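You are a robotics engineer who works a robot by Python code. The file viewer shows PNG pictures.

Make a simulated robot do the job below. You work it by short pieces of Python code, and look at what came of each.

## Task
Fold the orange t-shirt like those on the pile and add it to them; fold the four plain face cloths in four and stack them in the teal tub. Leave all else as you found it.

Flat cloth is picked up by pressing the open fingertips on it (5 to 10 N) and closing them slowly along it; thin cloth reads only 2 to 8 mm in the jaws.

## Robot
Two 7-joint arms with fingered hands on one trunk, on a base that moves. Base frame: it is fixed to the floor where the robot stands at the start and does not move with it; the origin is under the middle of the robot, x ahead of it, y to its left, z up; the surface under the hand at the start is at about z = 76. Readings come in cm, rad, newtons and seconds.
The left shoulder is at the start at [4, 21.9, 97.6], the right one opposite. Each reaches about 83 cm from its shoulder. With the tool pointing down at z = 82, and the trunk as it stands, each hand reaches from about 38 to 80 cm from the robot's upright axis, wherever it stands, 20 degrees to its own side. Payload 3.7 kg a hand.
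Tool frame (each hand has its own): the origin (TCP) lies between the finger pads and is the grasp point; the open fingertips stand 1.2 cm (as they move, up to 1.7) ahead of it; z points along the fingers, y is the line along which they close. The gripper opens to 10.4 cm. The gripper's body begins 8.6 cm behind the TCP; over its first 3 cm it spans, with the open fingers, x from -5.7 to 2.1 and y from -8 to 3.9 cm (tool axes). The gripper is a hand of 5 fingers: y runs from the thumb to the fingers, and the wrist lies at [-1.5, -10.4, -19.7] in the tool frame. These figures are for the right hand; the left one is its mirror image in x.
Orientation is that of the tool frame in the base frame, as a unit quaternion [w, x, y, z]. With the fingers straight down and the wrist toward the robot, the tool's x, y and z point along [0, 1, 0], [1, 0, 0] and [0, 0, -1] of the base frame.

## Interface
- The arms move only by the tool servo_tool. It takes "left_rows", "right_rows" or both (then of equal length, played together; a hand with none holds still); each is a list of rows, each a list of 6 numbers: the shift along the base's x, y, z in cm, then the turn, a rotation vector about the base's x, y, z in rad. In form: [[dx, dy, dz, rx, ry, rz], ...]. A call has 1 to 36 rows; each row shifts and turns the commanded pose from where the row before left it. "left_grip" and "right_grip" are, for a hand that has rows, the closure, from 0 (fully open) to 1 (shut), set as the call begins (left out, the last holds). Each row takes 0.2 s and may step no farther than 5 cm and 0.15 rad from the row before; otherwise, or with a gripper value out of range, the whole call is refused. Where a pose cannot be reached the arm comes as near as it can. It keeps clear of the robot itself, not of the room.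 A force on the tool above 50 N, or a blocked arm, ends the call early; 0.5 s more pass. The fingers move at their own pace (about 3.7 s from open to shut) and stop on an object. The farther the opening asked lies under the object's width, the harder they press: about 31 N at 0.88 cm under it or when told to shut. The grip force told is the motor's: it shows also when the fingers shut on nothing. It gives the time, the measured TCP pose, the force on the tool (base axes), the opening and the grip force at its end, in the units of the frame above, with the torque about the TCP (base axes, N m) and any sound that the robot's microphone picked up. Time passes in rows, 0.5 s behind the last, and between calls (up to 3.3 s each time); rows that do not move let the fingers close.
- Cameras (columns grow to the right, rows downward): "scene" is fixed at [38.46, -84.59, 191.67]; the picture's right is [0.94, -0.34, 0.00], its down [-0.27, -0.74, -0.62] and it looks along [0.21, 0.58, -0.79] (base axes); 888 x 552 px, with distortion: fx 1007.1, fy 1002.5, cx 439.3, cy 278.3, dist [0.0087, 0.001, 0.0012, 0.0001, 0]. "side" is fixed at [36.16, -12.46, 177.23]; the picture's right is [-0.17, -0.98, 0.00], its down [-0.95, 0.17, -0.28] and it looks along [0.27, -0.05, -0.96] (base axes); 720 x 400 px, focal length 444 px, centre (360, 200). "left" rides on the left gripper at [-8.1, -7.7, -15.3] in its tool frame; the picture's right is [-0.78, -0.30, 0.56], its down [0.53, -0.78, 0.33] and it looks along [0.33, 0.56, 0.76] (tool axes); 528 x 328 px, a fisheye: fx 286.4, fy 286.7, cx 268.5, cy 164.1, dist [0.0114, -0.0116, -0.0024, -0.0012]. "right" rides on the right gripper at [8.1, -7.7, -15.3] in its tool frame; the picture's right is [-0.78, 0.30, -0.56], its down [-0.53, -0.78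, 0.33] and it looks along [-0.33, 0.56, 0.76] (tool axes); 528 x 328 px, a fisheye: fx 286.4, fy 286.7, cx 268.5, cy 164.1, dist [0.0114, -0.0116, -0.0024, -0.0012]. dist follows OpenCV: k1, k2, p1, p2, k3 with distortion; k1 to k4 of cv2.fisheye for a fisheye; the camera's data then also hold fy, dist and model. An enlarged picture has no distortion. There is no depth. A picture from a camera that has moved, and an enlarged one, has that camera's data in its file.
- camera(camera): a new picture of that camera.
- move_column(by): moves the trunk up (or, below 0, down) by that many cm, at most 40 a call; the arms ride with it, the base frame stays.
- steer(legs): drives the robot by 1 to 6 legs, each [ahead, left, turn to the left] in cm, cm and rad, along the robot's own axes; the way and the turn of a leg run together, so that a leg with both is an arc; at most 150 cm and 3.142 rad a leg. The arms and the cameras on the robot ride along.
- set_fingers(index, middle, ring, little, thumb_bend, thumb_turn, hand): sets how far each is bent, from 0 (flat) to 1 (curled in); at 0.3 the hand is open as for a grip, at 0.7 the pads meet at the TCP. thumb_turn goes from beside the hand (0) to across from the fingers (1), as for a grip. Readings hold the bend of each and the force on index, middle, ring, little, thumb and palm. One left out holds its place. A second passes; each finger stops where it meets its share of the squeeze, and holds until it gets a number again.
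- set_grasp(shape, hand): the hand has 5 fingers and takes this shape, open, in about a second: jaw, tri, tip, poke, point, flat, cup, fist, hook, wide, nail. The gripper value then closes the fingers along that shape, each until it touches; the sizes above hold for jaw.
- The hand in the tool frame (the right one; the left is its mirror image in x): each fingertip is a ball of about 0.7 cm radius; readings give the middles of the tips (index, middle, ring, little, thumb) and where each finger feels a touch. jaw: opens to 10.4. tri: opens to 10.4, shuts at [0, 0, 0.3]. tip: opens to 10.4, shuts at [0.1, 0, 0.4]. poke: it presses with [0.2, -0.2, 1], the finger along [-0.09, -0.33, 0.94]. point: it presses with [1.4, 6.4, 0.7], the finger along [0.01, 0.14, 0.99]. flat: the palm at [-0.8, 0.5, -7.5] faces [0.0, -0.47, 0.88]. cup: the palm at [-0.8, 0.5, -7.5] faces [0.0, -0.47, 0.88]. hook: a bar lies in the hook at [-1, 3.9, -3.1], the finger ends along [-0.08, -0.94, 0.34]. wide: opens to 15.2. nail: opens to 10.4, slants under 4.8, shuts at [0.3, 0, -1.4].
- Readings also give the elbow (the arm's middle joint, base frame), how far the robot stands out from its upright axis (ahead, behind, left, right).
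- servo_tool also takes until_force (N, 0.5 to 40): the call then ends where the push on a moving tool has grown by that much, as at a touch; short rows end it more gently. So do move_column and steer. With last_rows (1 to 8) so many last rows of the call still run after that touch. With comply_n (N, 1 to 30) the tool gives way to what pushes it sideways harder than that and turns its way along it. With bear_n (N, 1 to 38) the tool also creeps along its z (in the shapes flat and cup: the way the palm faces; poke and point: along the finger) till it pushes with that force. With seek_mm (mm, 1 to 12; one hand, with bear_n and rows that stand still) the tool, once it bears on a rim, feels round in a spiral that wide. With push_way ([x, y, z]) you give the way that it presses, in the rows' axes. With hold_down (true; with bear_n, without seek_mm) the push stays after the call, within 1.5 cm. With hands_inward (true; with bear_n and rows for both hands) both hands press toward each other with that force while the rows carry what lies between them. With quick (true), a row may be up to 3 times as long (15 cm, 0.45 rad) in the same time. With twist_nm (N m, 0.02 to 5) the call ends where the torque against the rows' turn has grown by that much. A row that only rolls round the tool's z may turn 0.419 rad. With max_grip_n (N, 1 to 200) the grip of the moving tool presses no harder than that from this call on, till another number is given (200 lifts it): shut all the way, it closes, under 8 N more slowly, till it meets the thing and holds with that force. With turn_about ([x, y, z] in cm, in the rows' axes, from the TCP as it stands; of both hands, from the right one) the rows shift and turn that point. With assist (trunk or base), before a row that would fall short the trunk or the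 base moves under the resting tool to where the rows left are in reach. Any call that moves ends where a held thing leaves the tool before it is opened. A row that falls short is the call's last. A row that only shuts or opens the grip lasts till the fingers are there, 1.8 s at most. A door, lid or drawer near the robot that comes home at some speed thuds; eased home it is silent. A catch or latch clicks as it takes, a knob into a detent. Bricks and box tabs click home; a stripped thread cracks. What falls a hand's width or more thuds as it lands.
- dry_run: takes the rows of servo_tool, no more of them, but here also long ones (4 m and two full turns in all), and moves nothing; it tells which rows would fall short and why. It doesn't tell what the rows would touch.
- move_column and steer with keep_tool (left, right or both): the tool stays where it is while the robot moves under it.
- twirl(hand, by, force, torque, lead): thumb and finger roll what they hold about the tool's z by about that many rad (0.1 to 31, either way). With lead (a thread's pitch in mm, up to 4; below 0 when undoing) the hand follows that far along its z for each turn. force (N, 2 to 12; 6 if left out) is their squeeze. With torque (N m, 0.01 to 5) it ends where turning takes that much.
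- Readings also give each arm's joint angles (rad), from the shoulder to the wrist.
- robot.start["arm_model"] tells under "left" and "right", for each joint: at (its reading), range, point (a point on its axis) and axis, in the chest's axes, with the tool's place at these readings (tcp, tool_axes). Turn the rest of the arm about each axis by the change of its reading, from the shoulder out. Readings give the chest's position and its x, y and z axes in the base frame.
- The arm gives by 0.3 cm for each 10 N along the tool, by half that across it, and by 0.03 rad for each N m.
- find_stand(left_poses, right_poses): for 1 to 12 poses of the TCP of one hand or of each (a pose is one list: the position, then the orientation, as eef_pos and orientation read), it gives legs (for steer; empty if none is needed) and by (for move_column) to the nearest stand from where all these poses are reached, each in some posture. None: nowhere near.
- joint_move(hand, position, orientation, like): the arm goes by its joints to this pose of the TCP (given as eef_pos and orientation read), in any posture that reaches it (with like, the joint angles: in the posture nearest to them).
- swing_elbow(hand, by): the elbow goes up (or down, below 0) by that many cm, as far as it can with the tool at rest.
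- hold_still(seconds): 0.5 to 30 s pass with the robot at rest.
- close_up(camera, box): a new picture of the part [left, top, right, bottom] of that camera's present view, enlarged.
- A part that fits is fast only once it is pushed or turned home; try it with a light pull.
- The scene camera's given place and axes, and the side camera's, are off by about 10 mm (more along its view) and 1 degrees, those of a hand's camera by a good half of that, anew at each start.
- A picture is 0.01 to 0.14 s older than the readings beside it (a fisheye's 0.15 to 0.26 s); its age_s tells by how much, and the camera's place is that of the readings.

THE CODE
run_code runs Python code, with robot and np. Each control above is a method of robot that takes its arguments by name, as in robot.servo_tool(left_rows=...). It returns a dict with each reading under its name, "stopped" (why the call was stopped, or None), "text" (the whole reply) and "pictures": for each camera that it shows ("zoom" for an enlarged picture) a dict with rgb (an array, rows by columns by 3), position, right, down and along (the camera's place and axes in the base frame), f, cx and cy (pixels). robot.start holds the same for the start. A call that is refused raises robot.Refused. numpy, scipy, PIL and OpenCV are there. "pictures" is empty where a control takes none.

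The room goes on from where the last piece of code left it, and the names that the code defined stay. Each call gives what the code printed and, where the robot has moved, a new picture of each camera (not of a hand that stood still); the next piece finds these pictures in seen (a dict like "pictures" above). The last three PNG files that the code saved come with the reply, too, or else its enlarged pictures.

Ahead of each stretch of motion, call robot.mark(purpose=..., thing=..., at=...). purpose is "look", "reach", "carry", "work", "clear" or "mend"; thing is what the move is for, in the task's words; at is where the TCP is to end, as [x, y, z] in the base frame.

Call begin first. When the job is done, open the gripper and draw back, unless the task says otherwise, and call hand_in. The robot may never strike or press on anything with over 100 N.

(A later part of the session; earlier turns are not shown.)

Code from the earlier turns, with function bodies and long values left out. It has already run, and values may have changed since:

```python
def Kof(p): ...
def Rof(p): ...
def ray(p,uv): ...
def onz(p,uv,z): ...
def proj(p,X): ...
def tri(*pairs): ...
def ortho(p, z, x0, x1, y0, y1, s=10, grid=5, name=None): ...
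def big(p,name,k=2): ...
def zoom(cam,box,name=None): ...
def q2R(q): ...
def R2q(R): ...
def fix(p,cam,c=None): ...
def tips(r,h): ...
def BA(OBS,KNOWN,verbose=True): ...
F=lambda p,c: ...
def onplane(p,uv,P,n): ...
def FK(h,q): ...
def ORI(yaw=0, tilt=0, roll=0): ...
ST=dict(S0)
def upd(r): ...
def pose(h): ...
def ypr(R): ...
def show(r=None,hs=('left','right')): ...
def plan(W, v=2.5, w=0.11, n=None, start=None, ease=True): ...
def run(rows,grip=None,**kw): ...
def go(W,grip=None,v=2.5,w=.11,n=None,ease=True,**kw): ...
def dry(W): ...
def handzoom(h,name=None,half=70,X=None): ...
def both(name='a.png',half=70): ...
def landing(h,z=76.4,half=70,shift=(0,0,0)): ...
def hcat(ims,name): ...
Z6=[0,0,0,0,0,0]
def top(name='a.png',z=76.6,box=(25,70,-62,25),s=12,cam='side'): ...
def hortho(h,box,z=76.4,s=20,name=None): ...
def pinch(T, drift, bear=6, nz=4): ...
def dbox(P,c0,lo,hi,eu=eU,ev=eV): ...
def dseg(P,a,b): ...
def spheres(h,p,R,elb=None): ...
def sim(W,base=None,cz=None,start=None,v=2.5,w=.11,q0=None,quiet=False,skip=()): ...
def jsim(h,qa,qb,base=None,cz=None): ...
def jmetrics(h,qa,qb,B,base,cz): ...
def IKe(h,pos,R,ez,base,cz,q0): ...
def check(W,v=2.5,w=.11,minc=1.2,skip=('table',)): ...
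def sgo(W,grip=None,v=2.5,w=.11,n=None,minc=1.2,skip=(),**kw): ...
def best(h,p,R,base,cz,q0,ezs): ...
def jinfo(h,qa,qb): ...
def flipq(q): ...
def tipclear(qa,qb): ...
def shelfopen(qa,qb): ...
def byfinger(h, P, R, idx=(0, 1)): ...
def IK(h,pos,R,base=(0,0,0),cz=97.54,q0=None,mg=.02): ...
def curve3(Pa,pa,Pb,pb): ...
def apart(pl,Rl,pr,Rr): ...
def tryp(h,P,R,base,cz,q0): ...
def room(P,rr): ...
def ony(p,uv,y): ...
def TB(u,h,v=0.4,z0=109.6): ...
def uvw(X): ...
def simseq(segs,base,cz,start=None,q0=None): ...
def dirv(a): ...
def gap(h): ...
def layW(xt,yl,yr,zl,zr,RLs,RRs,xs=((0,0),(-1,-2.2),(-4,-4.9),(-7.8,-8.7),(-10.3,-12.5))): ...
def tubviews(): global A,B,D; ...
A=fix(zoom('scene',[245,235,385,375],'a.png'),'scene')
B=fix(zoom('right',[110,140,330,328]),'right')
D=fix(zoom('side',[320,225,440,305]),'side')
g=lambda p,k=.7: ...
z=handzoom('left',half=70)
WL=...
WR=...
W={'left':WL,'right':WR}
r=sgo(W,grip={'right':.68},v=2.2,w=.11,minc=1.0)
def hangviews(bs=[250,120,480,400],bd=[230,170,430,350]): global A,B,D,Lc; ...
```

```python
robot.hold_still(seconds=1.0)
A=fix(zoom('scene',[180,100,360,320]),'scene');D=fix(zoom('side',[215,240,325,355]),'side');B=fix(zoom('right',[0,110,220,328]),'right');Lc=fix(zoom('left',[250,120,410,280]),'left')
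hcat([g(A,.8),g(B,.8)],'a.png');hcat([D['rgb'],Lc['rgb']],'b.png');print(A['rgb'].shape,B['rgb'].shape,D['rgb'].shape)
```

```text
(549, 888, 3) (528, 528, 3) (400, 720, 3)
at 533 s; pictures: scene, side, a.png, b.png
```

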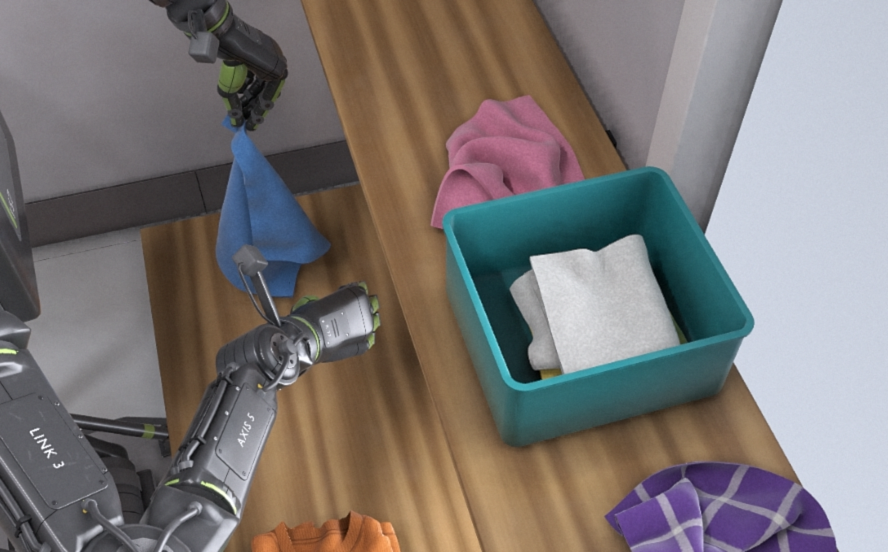

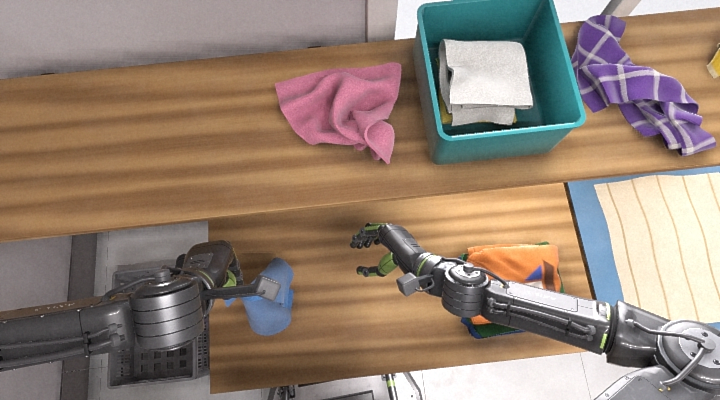

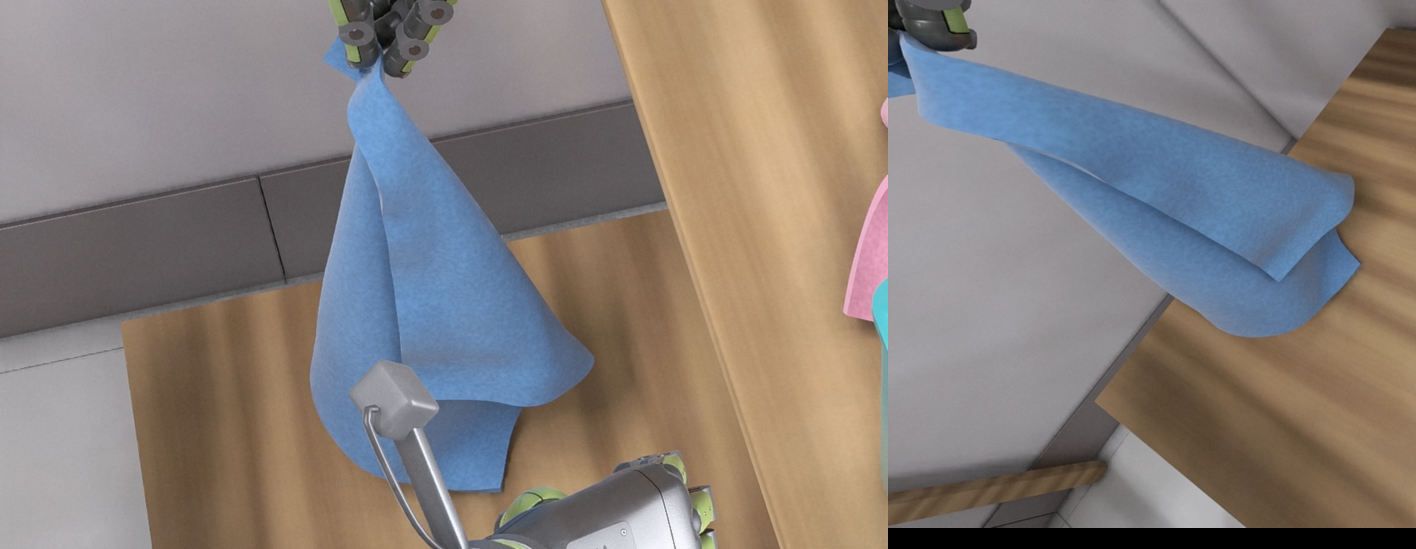

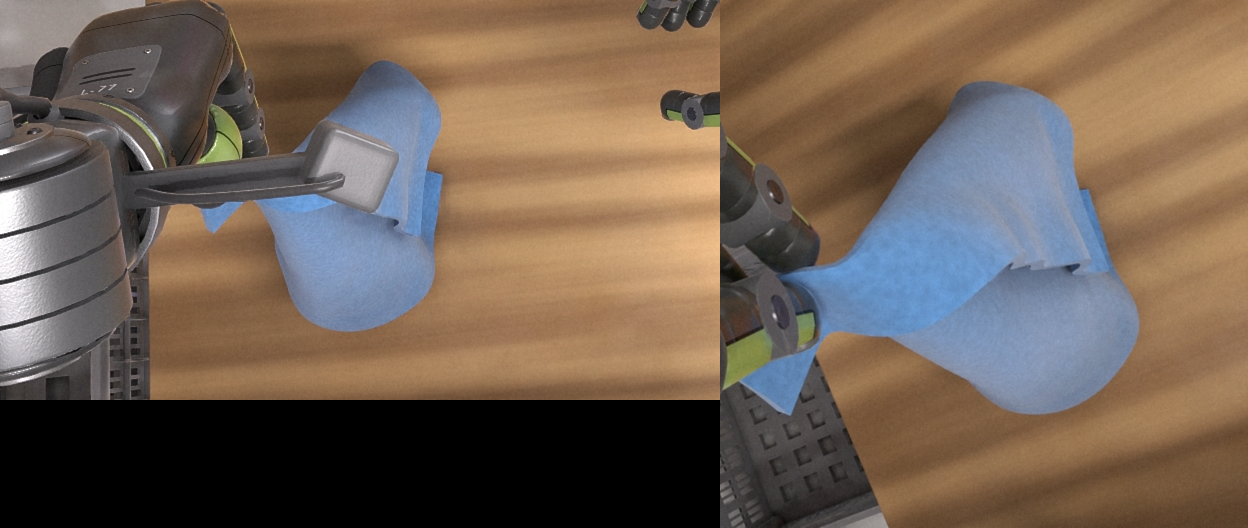

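```python
print('B',tri((B,(392,280)),(Lc,(388,270)),(D,(420,235))))
print('C',tri((B,(472,264)),(A,(502,491)),(D,(443,174))))
# top edge A-B : scene vs right
eB=[(30,115),(70,130),(115,141),(170,162),(215,183),(270,207),(330,243),(392,280)]
eA=[(350,118),(356,140),(372,172),(381,205),(388,250),(396,300),(401,345),(403,400)]
for X,e in curve3(B,eB,A,eA): print(X,e)
print('lower edge')
lB=[(392,280),(415,255),(440,232),(458,210),(466,190),(463,176)]
lA=[(403,400),(440,401),(480,400),(520,405),(545,404),(575,388),(593,362)]
for X,e in curve3(B,lB,A,lA): print(X,e)
```

```text
B (array([43.94,  2.65, 86.33]), [0.06, 0.11, 0.11])
C (array([48.19,  2.45, 76.25]), [0.28, 0.21, 0.07])
[ 43.5  -13.73 110.22] [0.0, 0.0]
[ 43.53 -13.36 109.92] [0.0, 0.0]
[ 44.86   3.7  103.56] [0.0, 0.0]
[ 43.87 -10.29 107.97] [0.0, 0.0]
[45.48  9.68 96.63] [0.0, 0.0]
[44.72 -0.36 99.64] [0.0, 0.0]
[ 44.07  -5.31 100.2 ] [0.0, 0.0]
[43.89 -0.36 89.99] [0.0, 0.0]
lower edge
[44.2   6.43 81.5 ] [0.14, 0.14]
[48.83 20.32 63.02] [0.0, 0.0]
[52.15 14.97 67.42] [0.0, 0.0]
[52.93  6.66 77.55] [0.0, 0.0]
[53.82  3.67 82.09] [0.01, 0.01]
[54.77  3.93 83.19] [0.05, 0.05]
at 533 s; pictures: none, as the robot has not moved
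```

```python
eL=[(105,337),(170,333),(210,315),(260,285),(295,262),(315,264),(355,266),(388,270)]
for X,e in curve3(B,eB,Lc,eL): print(X,e)
print('lower edge')
lL=[(388,270),(372,230),(355,180),(352,130),(330,100),(290,85),(245,85)]
for X,e in curve3(B,lB,Lc,lL): print(X,e)
print('scene/left')
for X,e in curve3(A,lA[1:],Lc,lL): print(X,e)
for X,e in curve3(A,eA[:-1],Lc,eL): print(X,e)
```

```text
[ 44.38   1.28 106.23] [0.0, 0.0]
[ 44.46   1.49 105.32] [0.0, 0.0]
[ 44.94   4.7  103.19] [0.0, 0.0]
[ 44.9    2.49 102.29] [0.0, 0.0]
[45.18  5.94 98.63] [0.0, 0.0]
[45.38  7.57 94.34] [0.0, 0.0]
[44.6   2.89 92.92] [0.0, 0.0]
[44.    2.68 86.28] [0.01, 0.01]
lower edge
[44.    2.51 86.49] [0.01, 0.01]
[46.18  2.11 86.07] [0.01, 0.01]
[48.48  1.42 85.56] [0.01, 0.01]
[50.57  0.71 85.76] [0.01, 0.01]
[52.81  1.63 84.85] [0.0, 0.0]
[54.56  3.56 83.75] [0.0, 0.0]
scene/left
[45.91  2.24 85.43] [0.01, 0.01]
[47.96  1.75 85.2 ] [0.0, 0.0]
[49.9   0.71 85.16] [0.01, 0.01]
[51.27  0.8  84.56] [0.0, 0.0]
[53.2   1.82 83.93] [0.0, 0.0]
[54.73  3.72 83.37] [0.0, 0.0]
[ 44.51   1.31 108.13] [0.0, 0.0]
[ 44.58   1.59 106.4 ] [0.0, 0.0]
[ 45.06   2.64 103.04] [0.0, 0.0]
[45.23  3.82 99.47] [0.0, 0.0]
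[45.03  3.22 96.84] [0.0, 0.0]
[44.89  3.36 92.91] [0.0, 0.0]
[44.61  3.2  89.58] [0.0, 0.0]
at 533 s; pictures: none, as the robot has not moved
```

```python
cB=[(472,264),(445,292),(420,320),(395,333),(370,336),(340,330),(320,316)]
cL=[(367,190),(390,265),(410,295),(419,325),(408,365),(380,395),(320,413),(270,402)]
for X,e in curve3(B,cB,Lc,cL): print(X,e)
cD=[(443,174),(437,230),(435,265),(425,295),(400,320),(355,331),(310,322),(290,298)]
print()
for X,e in curve3(B,cB,D,cD): print(X,e)
# shadow line of flap on lobe is unknown; show gap between flap edge and lobe in left cam
L2=fix(zoom('left',[325,175,395,235]),'left');D2=fix(zoom('side',[270,290,305,320]),'side')
hcat([g(L2,1.2),g(D2,1.2)],'a.png')
```

```text
[47.97  2.15 77.27] [0.01, 0.01]
[44.76  2.94 78.31] [0.01, 0.01]
[42.    3.08 79.79] [0.0, 0.0]
[40.6   3.73 81.27] [0.0, 0.0]
[40.    4.28 83.25] [0.0, 0.0]
[39.46  8.22 82.09] [0.0, 0.0]
[40.03  9.03 84.04] [0.0, 0.0]

[48.    2.31 77.  ] [0.01, 0.01]
[44.74  2.89 78.4 ] [0.0, 0.0]
[41.98  3.47 79.2 ] [0.01, 0.01]
[40.54  4.24 80.57] [0.0, 0.0]
[39.61  6.94 79.88] [0.0, 0.0]
[39.5   7.92 82.43] [0.0, 0.0]
[40.02  9.09 83.97] [0.0, 0.0]
at 534 s; pictures: a.png
```

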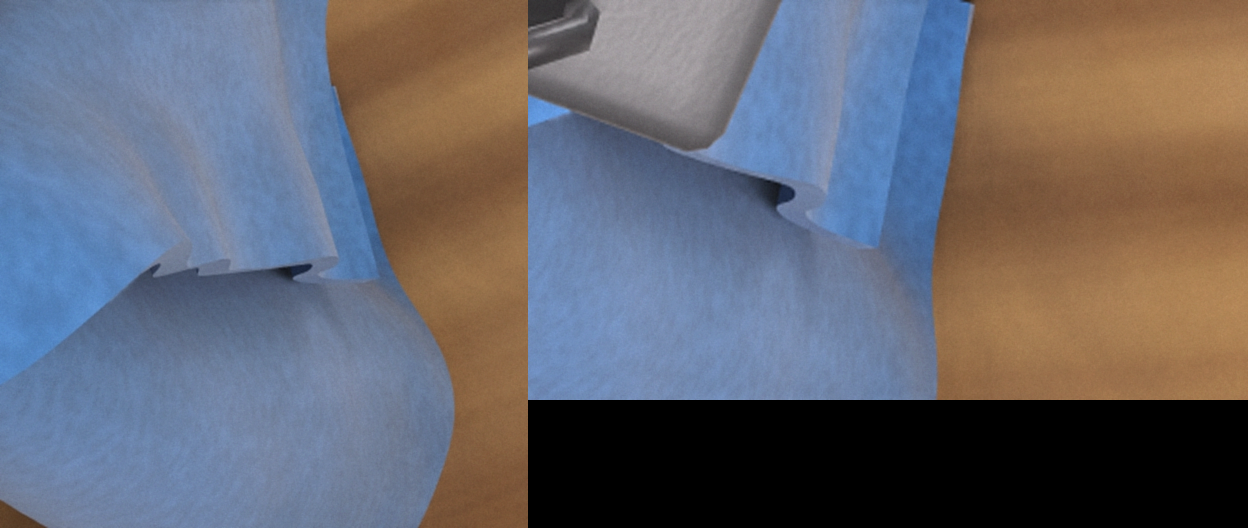

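```python
robot.mark(purpose='work',thing='blue face cloth: turn a side corner to the right hand',at=[47.5,3,104.8])
W={'left':[((47.2,6,105.3),ORI(20,-15)),((47.5,3,104.8),ORI(58,-12))]}
simseq([('turn',W)],ST['robot x, y, heading'],ST['chest position'][2])
r=sgo(W,v=1.2,w=.09,minc=1.0);print(gap('left'))
robot.hold_still(seconds=0.5)
def hv(bs=[180,120,380,340],bd=[230,235,350,355],br=[20,110,240,328],bl=[250,110,430,290]):
    global A,B,D,Lc
    A=fix(zoom('scene',bs),'scene');D=fix(zoom('side',bd),'side');B=fix(zoom('right',br),'right');Lc=fix(zoom('left',bl),'left')
    hcat([g(A,.8),g(B,.8)],'a.png');hcat([D['rgb'],Lc['rgb']],'b.png')
hv()
```

```text
turn: l e0.0 j2 0.22 j4 1.97..2.17 j6 -1.73..-1.47 {} |  apart 14.0
left [ 47.51   2.92 104.91] ytr [ 58.  -12.    0.1] F [-0.5, 0.6, -0.6] open 0.0 gf 31.4 ff [0.0, 0.2, 0.0, 0.0, 0.1, 0.0] elb [ 44.  27. 134.] q [ 1.95  0.23 -1.8   1.99  1.67 -1.7   2.7 ]
["left joints allow a turn about the tool's z of: [5.411, -1.222]", 'stops so far: 1']
base [10.37, -0.03, 0.004] chest z 122.44 t 536.9
1.24
at 537 s; pictures: scene, left, side, a.png, b.png
```

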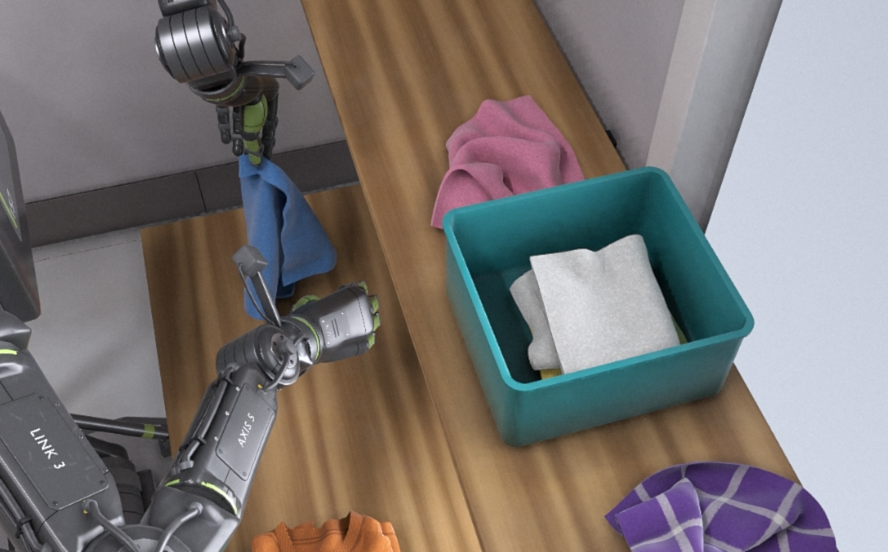

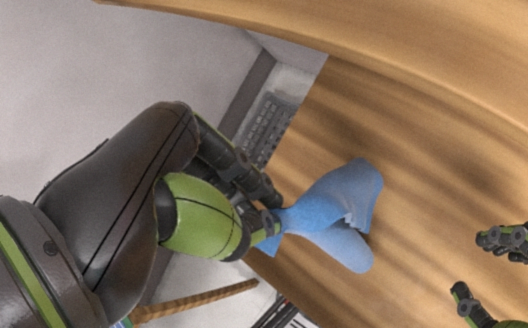

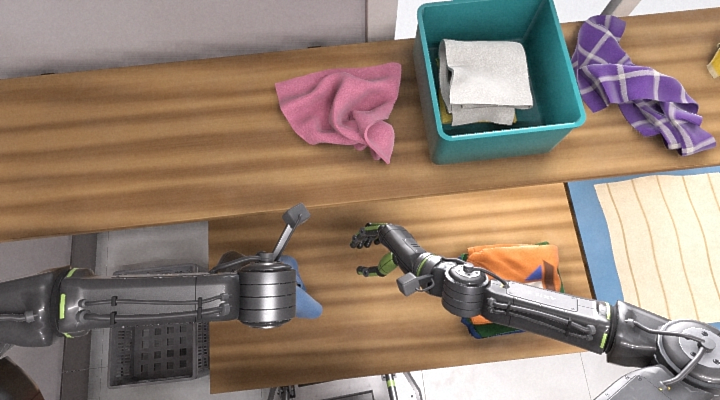

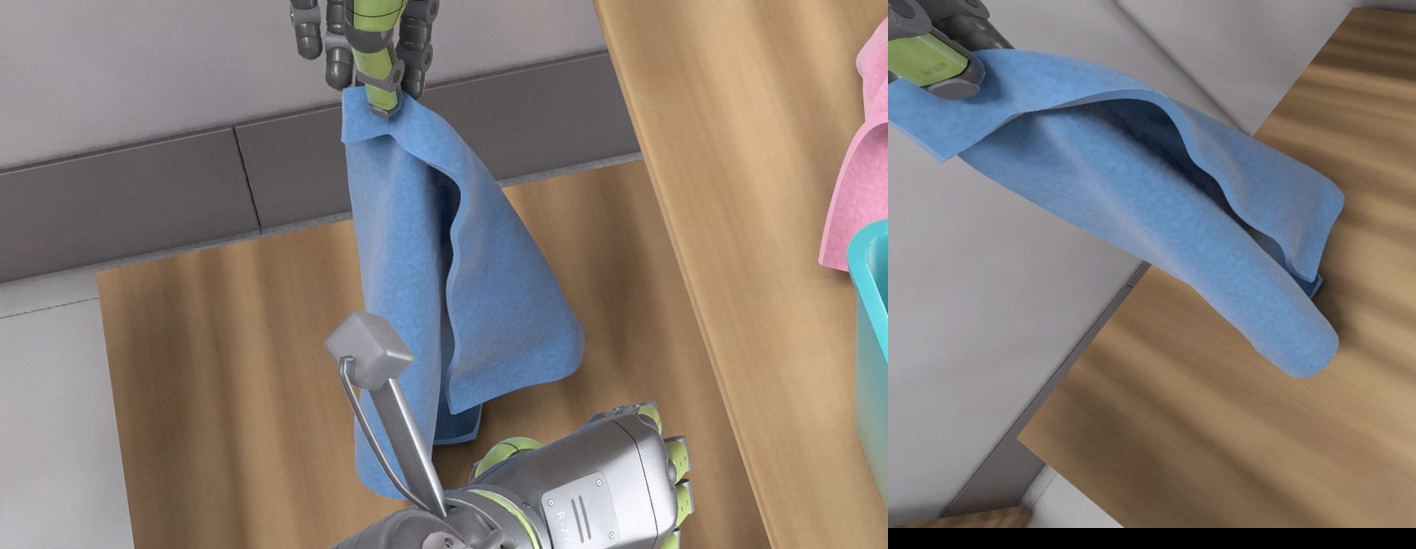

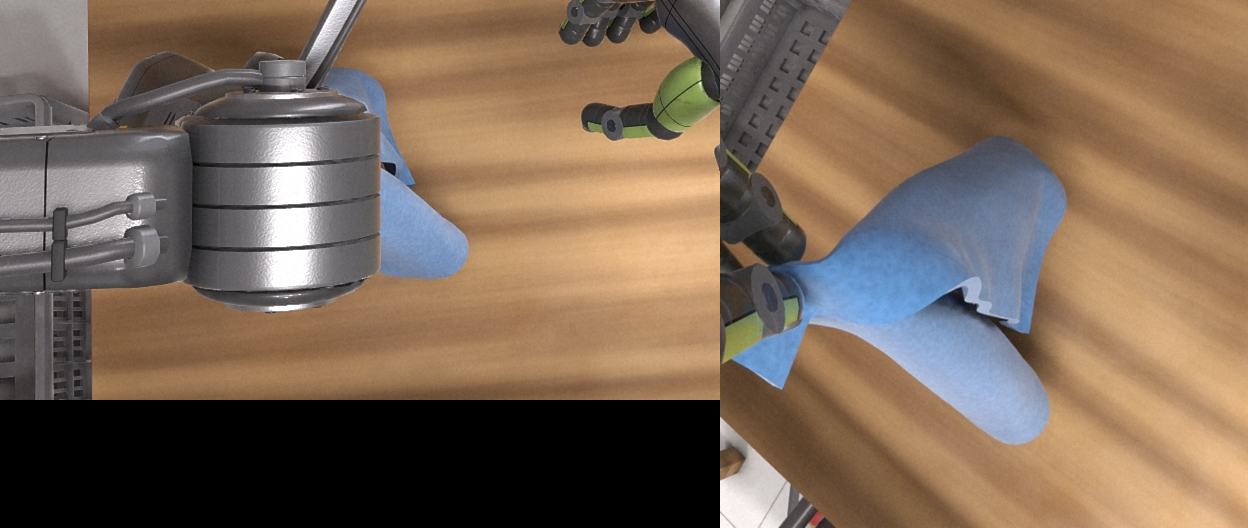

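```python
print('B',tri((B,(423,280)),(Lc,(308,333)),(D,(414,183)),(A,(452,413))))
eA=[(440,160),(460,190),(454,240),(452,280),(447,305),(456,350),(451,385),(452,413)]
eL=[(180,322),(235,284),(252,280),(260,290),(252,300),(270,305),(268,313),(290,320),(292,326),(308,333)]
for X,e in curve3(A,eA,Lc,eL): print(X,e)
print('lower')
lA=[(480,402),(510,391),(550,382),(578,370),(584,340)]
lL=[(308,333),(312,295),(325,250),(345,210),(340,175),(300,140),(270,140)]
for X,e in curve3(A,lA,Lc,lL): print(X,e)
print('lobe')
bB=[(425,305),(445,328),(450,345),(440,365),(415,377),(385,368)]
bL=[(295,350),(318,380),(330,410),(322,435),(295,444),(265,432),(230,408)]
for X,e in curve3(B,bB,Lc,bL): print(X,e)
bD=[(410,190),(440,215),(463,235),(468,255),(455,273),(420,279),(385,277)]
for X,e in curve3(B,bB,D,bD): print('D',X,e)
```

```text
B (array([46.85, -1.21, 84.04]), [0.26, 0.12, 0.07, 0.18])
[ 48.73  -0.66 102.33] [0.0, 0.0]
[49.42 -0.71 99.98] [0.0, 0.0]
[48.69 -0.67 96.52] [0.0, 0.0]
[48.27 -0.25 93.13] [0.0, 0.0]
[47.86  0.43 90.54] [0.0, 0.0]
[47.63 -1.72 89.42] [0.0, 0.0]
[47.1  -1.03 85.87] [0.0, 0.0]
[46.84 -1.17 83.7 ] [0.0, 0.0]
lower
[48.49 -0.59 83.21] [0.0, 0.0]
[50.25 -0.18 82.91] [0.01, 0.01]
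[5.253e+01 5.000e-02 8.242e+01] [0.01, 0.01]
[55.55  7.5  73.28] [0.0, 0.0]
[55.24  2.77 81.78] [0.0, 0.0]
lobe
[45.1  -3.54 86.77] [0.0, 0.0]
[44.5  -2.67 81.24] [0.0, 0.0]
[43.6  -3.68 81.48] [0.01, 0.01]
[42.3  -3.79 81.98] [0.01, 0.01]
[41.19 -2.47 82.1 ] [0.0, 0.0]
[41.06 -0.21 82.37] [0.0, 0.0]
D [45.31 -1.95 84.05] [0.0, 0.0]
D [44.49 -2.6  81.11] [0.01, 0.01]
D [43.6  -3.35 80.79] [0.01, 0.01]
D [42.29 -3.6  81.58] [0.0, 0.0]
D [41.22 -2.72 82.59] [0.0, 0.0]
D [41.51 -3.81 88.27] [0.0, 0.0]
at 537 s; pictures: none, as the robot has not moved
```

```python
RG=ORI(-30,-2,72)
W={'right':[((48.0,-8.5,96.5),ORI(-18,-2,62)),((48.2,-4.1,97.3),RG),((50.3,-0.45,96.3),RG)]}
simseq([('entry',W),('down',{'right':[((49.6,0.2,90),RG),((49.3,0,85.4),RG)]})],ST['robot x, y, heading'],ST['chest position'][2])
print(check(W,1.5,.09,1.0,()))
```

```text
entry: r e0.0 j2 0.70 j4 2.28..2.43 j6 -1.10..-0.44 {} |  apart 7.8
down: r e0.0 j2 0.63 j4 1.96..2.24 j6 -1.08..-0.92 {} |  apart 8.1
[]
at 537 s; pictures: none, as the robot has not moved
```

```python
robot.mark(purpose='reach',thing='blue face cloth second corner',at=[49.3,0,85.4])
r=sgo(W,v=1.4,w=.09,minc=1.0)
hv([180,140,380,360],[230,235,350,355],[170,120,370,320],[250,110,430,290])
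```

```text
right [50.3  -0.44 96.33] ytr [-29.7  -2.1  72. ] F [2.0, 0.5, -1.6] open 3.21 gf 0.1 ff [0.1, 0.1, 0.0, 0.0, 0.0, 0.0] elb [ 27. -41. 100.] q [ 0.47  0.7  -1.34  2.3  -0.59 -1.11  2.7 ]
["right joints allow a turn about the tool's z of: [1.92, -5.236]", 'stops so far: 1']
base [10.37, -0.03, 0.004] chest z 122.3 t 540.6
at 541 s; pictures: scene, right, side, a.png, b.png
```

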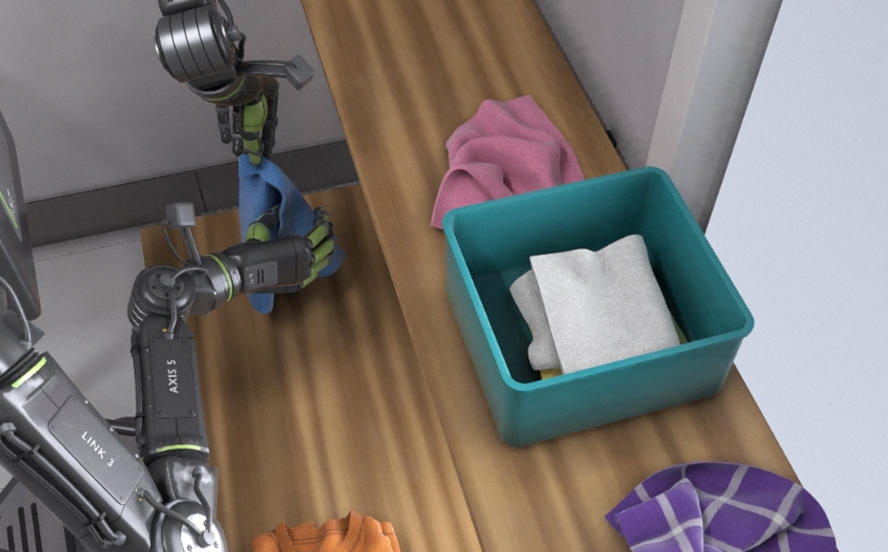

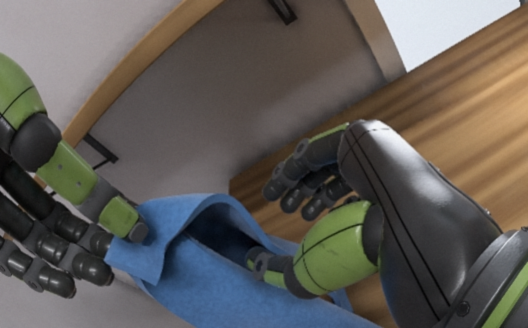

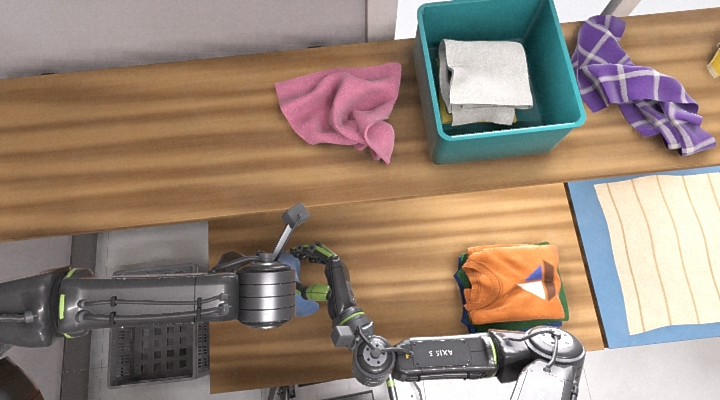

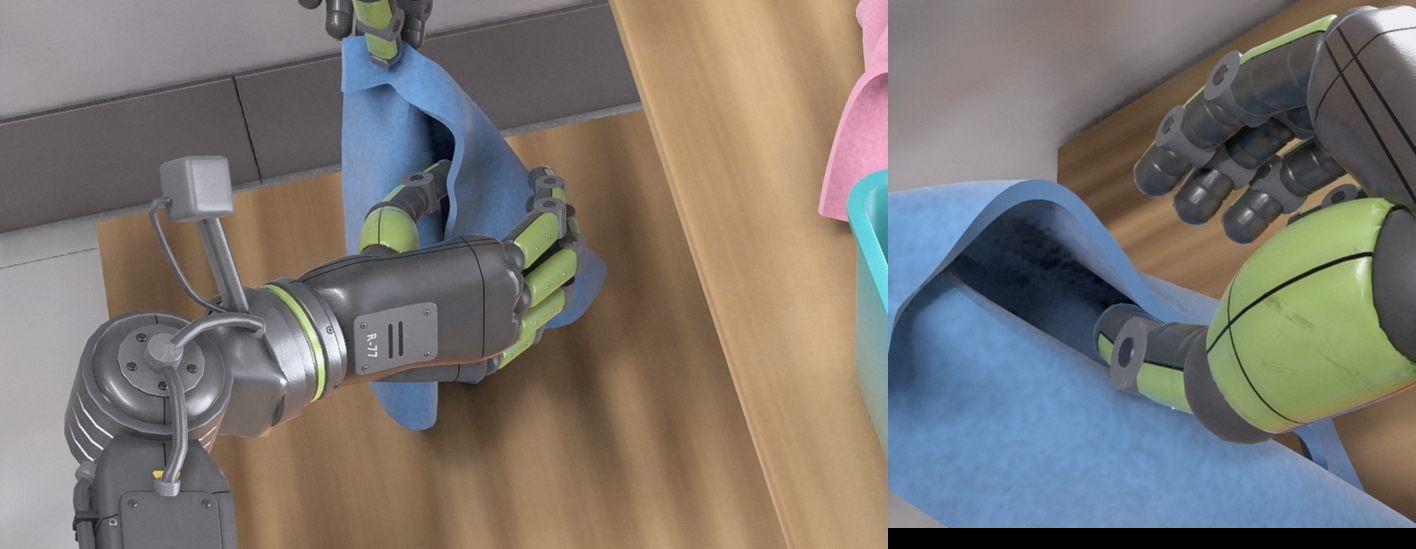

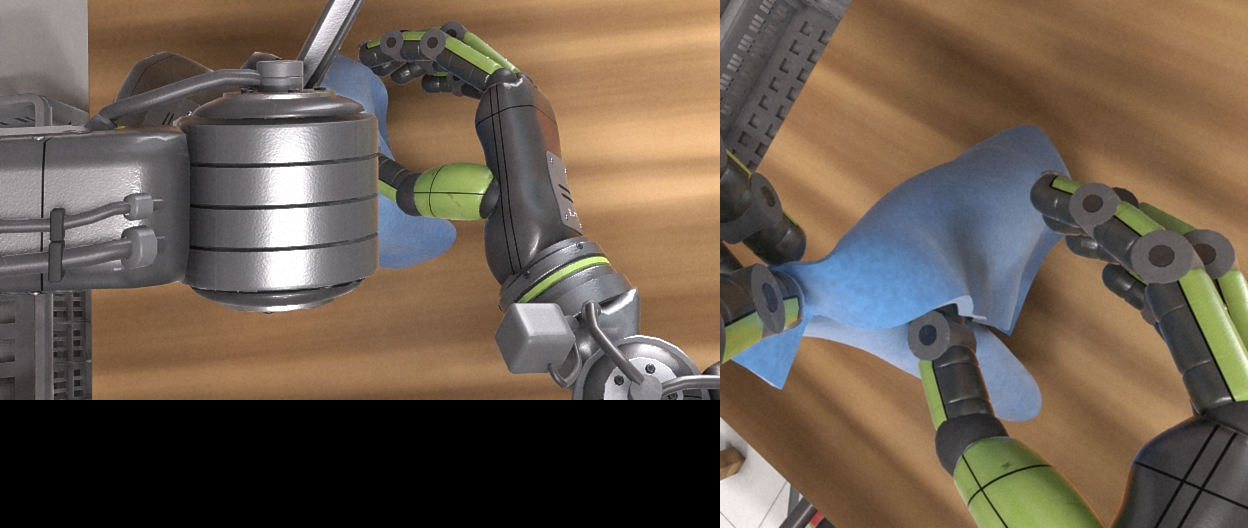

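```python
print(onz(Lc,(292,335),83.9),onz(Lc,(310,270),83.1), tips(ST,'right').round(1))
W={'right':[((50.1,0.6,91),RG),((49.7,1.0,85.8),RG)]}
r=sgo(W,v=1.1,w=.09,minc=1.0)
hv([180,160,380,380],[230,235,350,355],[190,140,370,320],[270,130,430,290])
```

```text
[[46.38732114 -0.67563458 83.9       ]] [[49.63265366  0.12414865 83.1       ]] [[52.7 -1.2 96.7]
 [52.4 -1.5 95. ]
 [51.9 -2.3 93.6]
 [51.2 -3.8 92.5]
 [48.3  1.  96.3]]
right [49.69  1.03 85.78] ytr [-30.1  -1.7  72.1] F [2.4, 0.2, -1.7] open 3.21 gf 0.1 ff [0.0, 0.1, 0.1, 0.0, 0.0, 0.1] elb [ 17. -36.  94.] q [ 0.05  0.51 -1.05  1.96 -0.93 -0.73  2.73]
["right joints allow a turn about the tool's z of: [2.443, -0.524]", 'stops so far: 1']
base [10.37, -0.03, 0.004] chest z 122.36 t 545.6
at 546 s; pictures: scene, right, side, a.png, b.png
```

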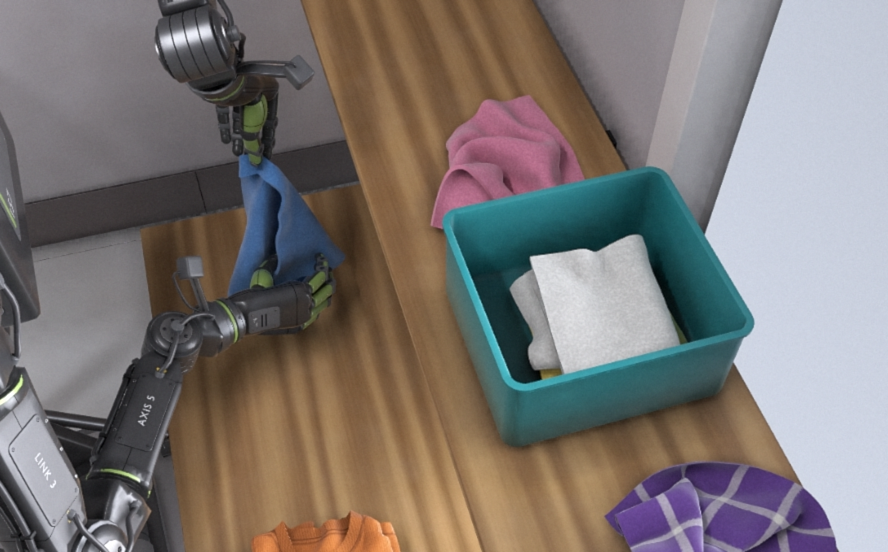

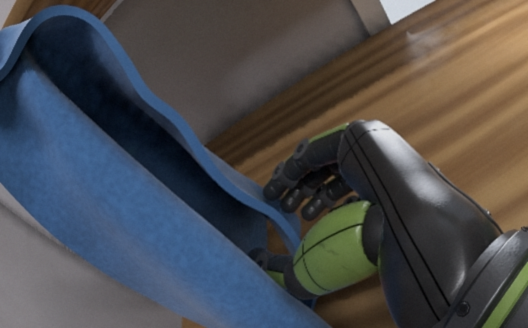

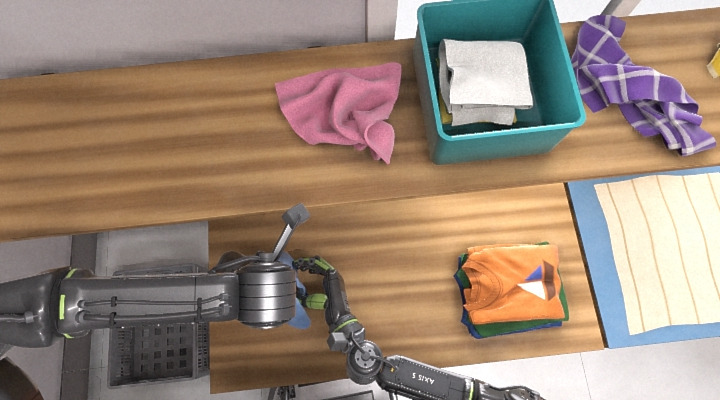

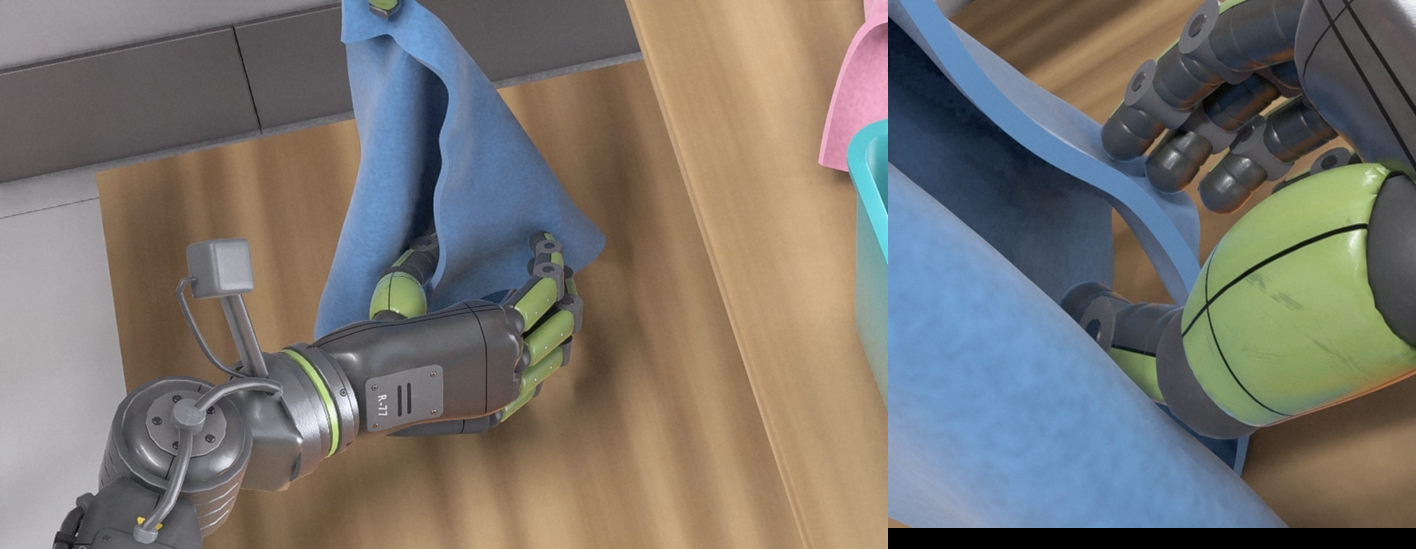

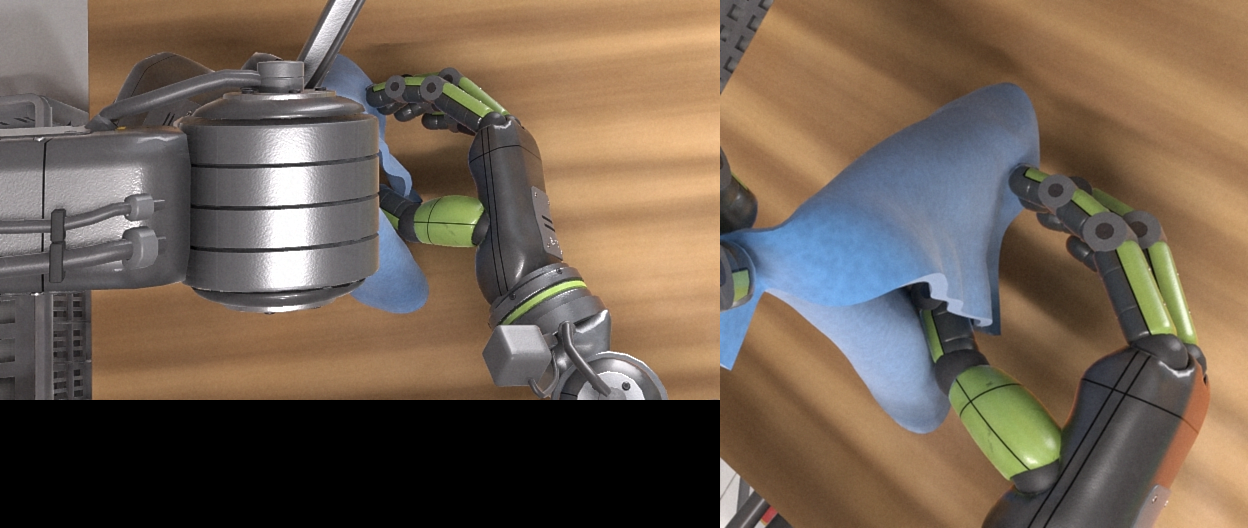

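```python
print(onz(Lc,(280,335),83.7),onz(Lc,(268,325),86),tri((Lc,(280,335)),(D,(418,200))))
robot.mark(purpose='reach',thing='blue face cloth second corner',at=[48.9,0.15,85.5])
rows=plan({'right':[((48.9,0.15,85.5),RG)]},n=4)['right']+[Z6]*5
r=run({'right':rows},grip=1.0);show(r,['right']);print(gap('right'),gap('left'))
hv([180,160,380,380],[230,235,350,355],[190,140,370,320],[270,130,430,290])
```

```text
[[45.77846856 -1.64061137 83.7       ]] [[46.27135037 -1.26745102 86.        ]] (array([45.85, -1.49, 84.17]), [0.2, 0.2])
right [48.88  0.14 85.5 ] ytr [-30.1  -2.3  71.9] F [2.2, 0.5, -1.6] open 0.0 gf 30.7 ff [0.0, 0.1, 0.0, 0.1, 0.1, 0.1] elb [ 14. -36.  94.] q [-0.04  0.5  -0.96  1.97 -0.93 -0.67  2.68]
["right joints allow a turn about the tool's z of: [2.443, -0.349]", 'stops so far: 1']
base [10.37, -0.03, 0.004] chest z 122.35 t 547.9
0.76 1.24
at 548 s; pictures: scene, right, side, a.png, b.png
```

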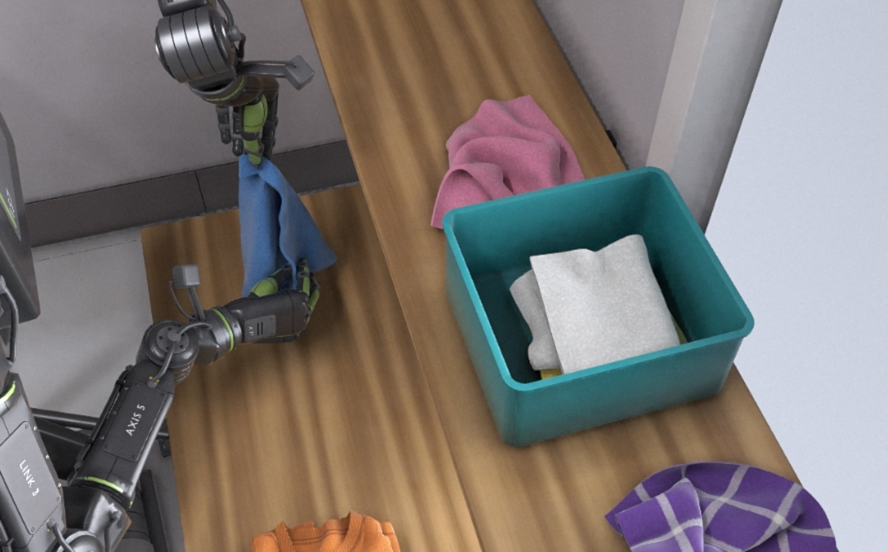

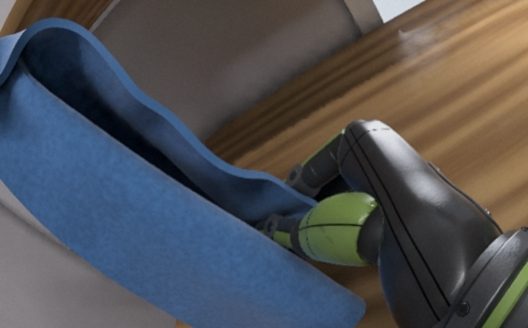

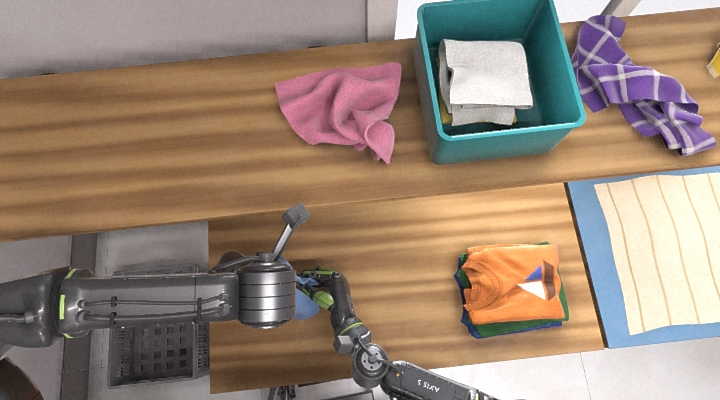

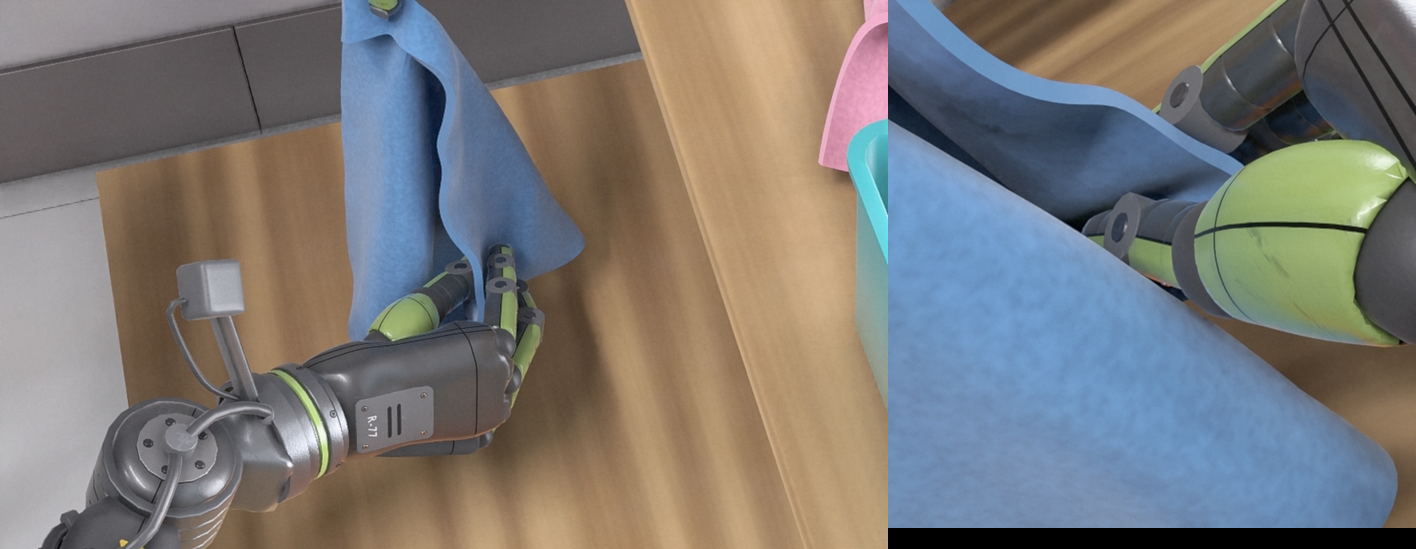

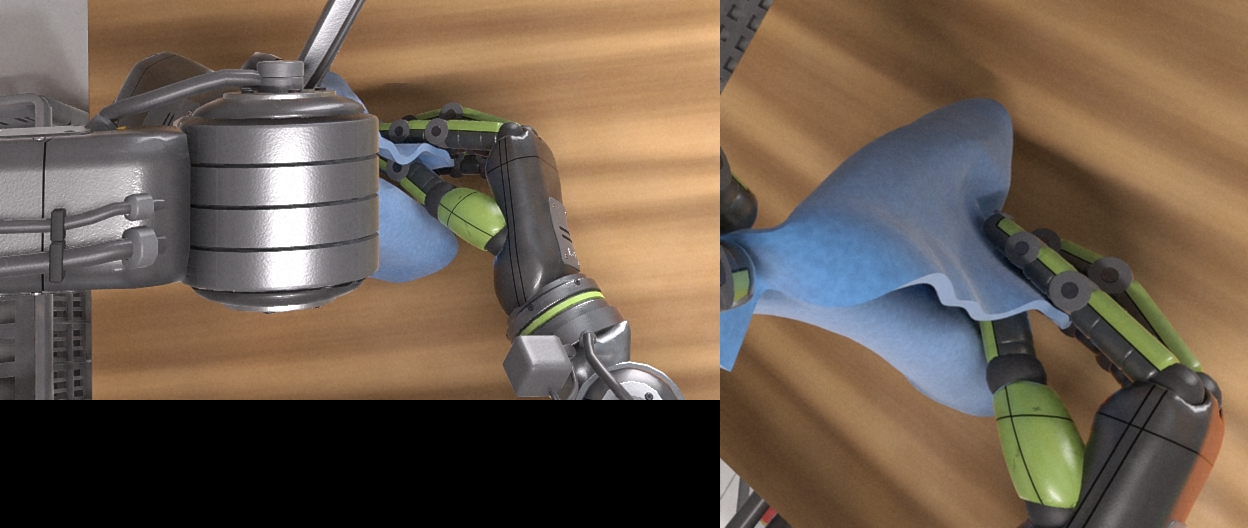

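```python
WL=[((48,3.3,104.9),ORI(46,-12,-2)),((49,4,104.3),ORI(29,-12,-7)),((49.6,4.6,103.3),ORI(13,-12,-12)),((50,5,102.3),ORI(0,-12,-16))]
WR=[((49.8,-3.5,88),ORI(-29,-2,71)),((50.2,-9.5,93),ORI(-23,-4,60)),((50,-13.8,98),ORI(-12,-8,37)),((49.8,-15.2,102),ORI(0,-12,12))]
W={'left':WL,'right':WR}
simseq([('spread',W)],ST['robot x, y, heading'],ST['chest position'][2]);print(check(W,2,.1,1.0,()))
rows=plan(W,2,.1);pl=pose('left')[0]+np.cumsum(np.array(rows['left'])[:,:3],0);pr=pose('right')[0]+np.cumsum(np.array(rows['right'])[:,:3],0);print(np.linalg.norm(pl-pr,axis=1).round(1))
print(robot.dry_run(left_rows=rows['left'],right_rows=rows['right'])['text'])
```

```text
spread: l e0.0 j2 0.23 j4 1.99..2.22 j6 -1.69..-1.12 {'shelf': 2.3} | r e0.0 j2 0.55 j4 2.00..2.40 j6 -1.49..-0.66 {'shelf': 0.8} |  apart 6.8
[('right', 18, 'shelf', 1.0), ('right', 19, 'shelf', 0.8)]
[19.3 18.9 18.5 18.2 17.8 17.6 17.6 17.6 17.8 18.2 18.5 18.9 19.2 19.4
 19.6 19.8 20.  20.1 20.2 20.2]
every row is in reach
left fingertips at the last pose, as now bent (base frame): [[50.4, 4.3, 101.9], [50.2, 6.2, 101.6], [49.8, 7.7, 101.4], [50.2, 9.4, 102.2], [49.1, 5.0, 102.1]]
right fingertips at the last pose, as now bent (base frame): [[50.4, -14.5, 101.5], [50.0, -16.2, 101.2], [49.7, -17.9, 101.4], [50.1, -19.6, 102.2], [49.4, -15.1, 101.6]]
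at 549 s; pictures: scene, side
```

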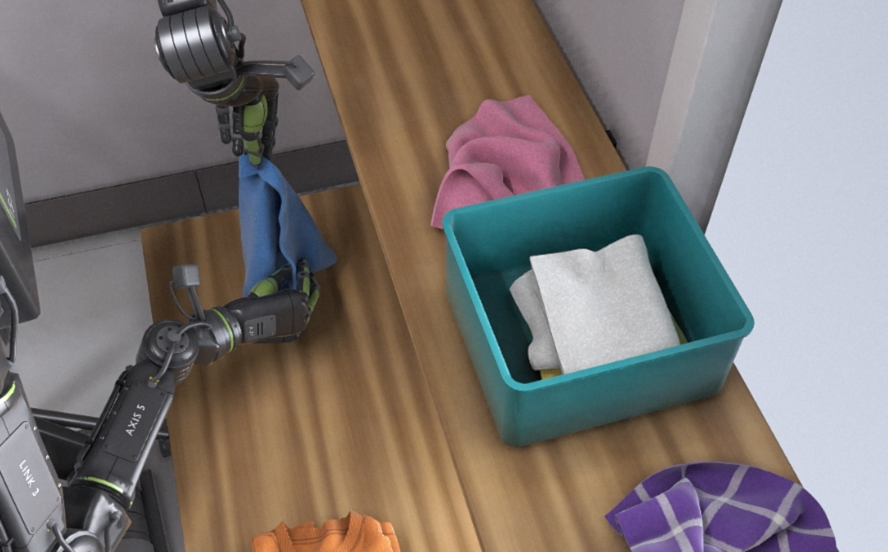

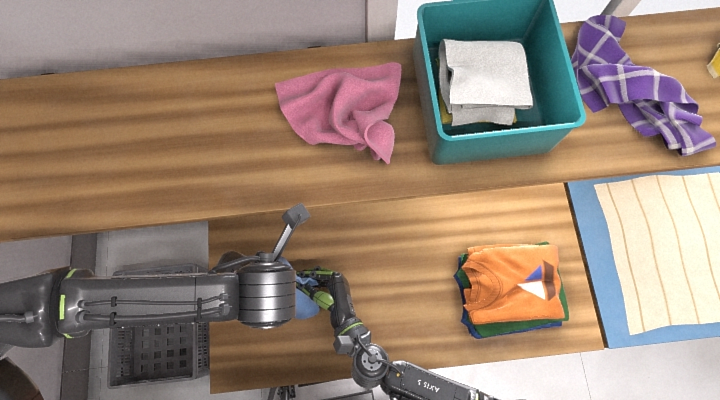

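```python
WL=[((47.8,3.3,104.9),ORI(46,-12,-2)),((48.2,4,104.3),ORI(29,-12,-7)),((48.4,4.6,103.3),ORI(13,-12,-12)),((48.5,5,102.3),ORI(0,-12,-16))]
WR=[((49.8,-3.5,88),ORI(-29,-2,71)),((50,-9.5,93),ORI(-23,-4,60)),((49.3,-13.8,98),ORI(-12,-8,37)),((48.5,-15.2,101.6),ORI(0,-12,12))]
W={'left':WL,'right':WR}
robot.mark(purpose='work',thing='blue face cloth: spread it between both hands',at=[48.5,-15.2,101.6])
r=sgo(W,v=1.6,w=.08,minc=1.0);print(gap('left'),gap('right'))
robot.hold_still(seconds=0.5)
hv([190,110,420,380],[230,220,430,360],[0,60,330,328],[200,60,528,328])
```

```text
left [ 48.54   5.   102.31] ytr [  0.1 -12.1 -16.3] F [-0.3, 0.3, -0.3] open 0.0 gf 31.1 ff [0.0, 0.0, 0.1, 0.0, 0.0, 0.0] elb [ 39.  41. 129.] q [ 1.84  0.7  -1.85  2.28  1.18 -1.14  1.83]
right [ 48.56 -15.16 101.63] ytr [ -0.  -12.2  12.1] F [-0.3, 0.0, -0.3] open 0.0 gf 30.6 ff [0.1, 0.0, 0.0, 0.0, 0.0, 0.0] elb [ 32. -48. 116.] q [ 1.18  0.99 -1.12  2.34  1.13 -1.51  1.35]
["left joints allow a turn about the tool's z of: [0.873, -2.269]", "right joints allow a turn about the tool's z of: [1.745, -4.014]", 'stops so far: 1']
base [10.37, -0.03, 0.004] chest z 122.41 t 554.2
1.23 0.77
at 555 s; pictures: scene, right, left, side, a.png, b.png
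```

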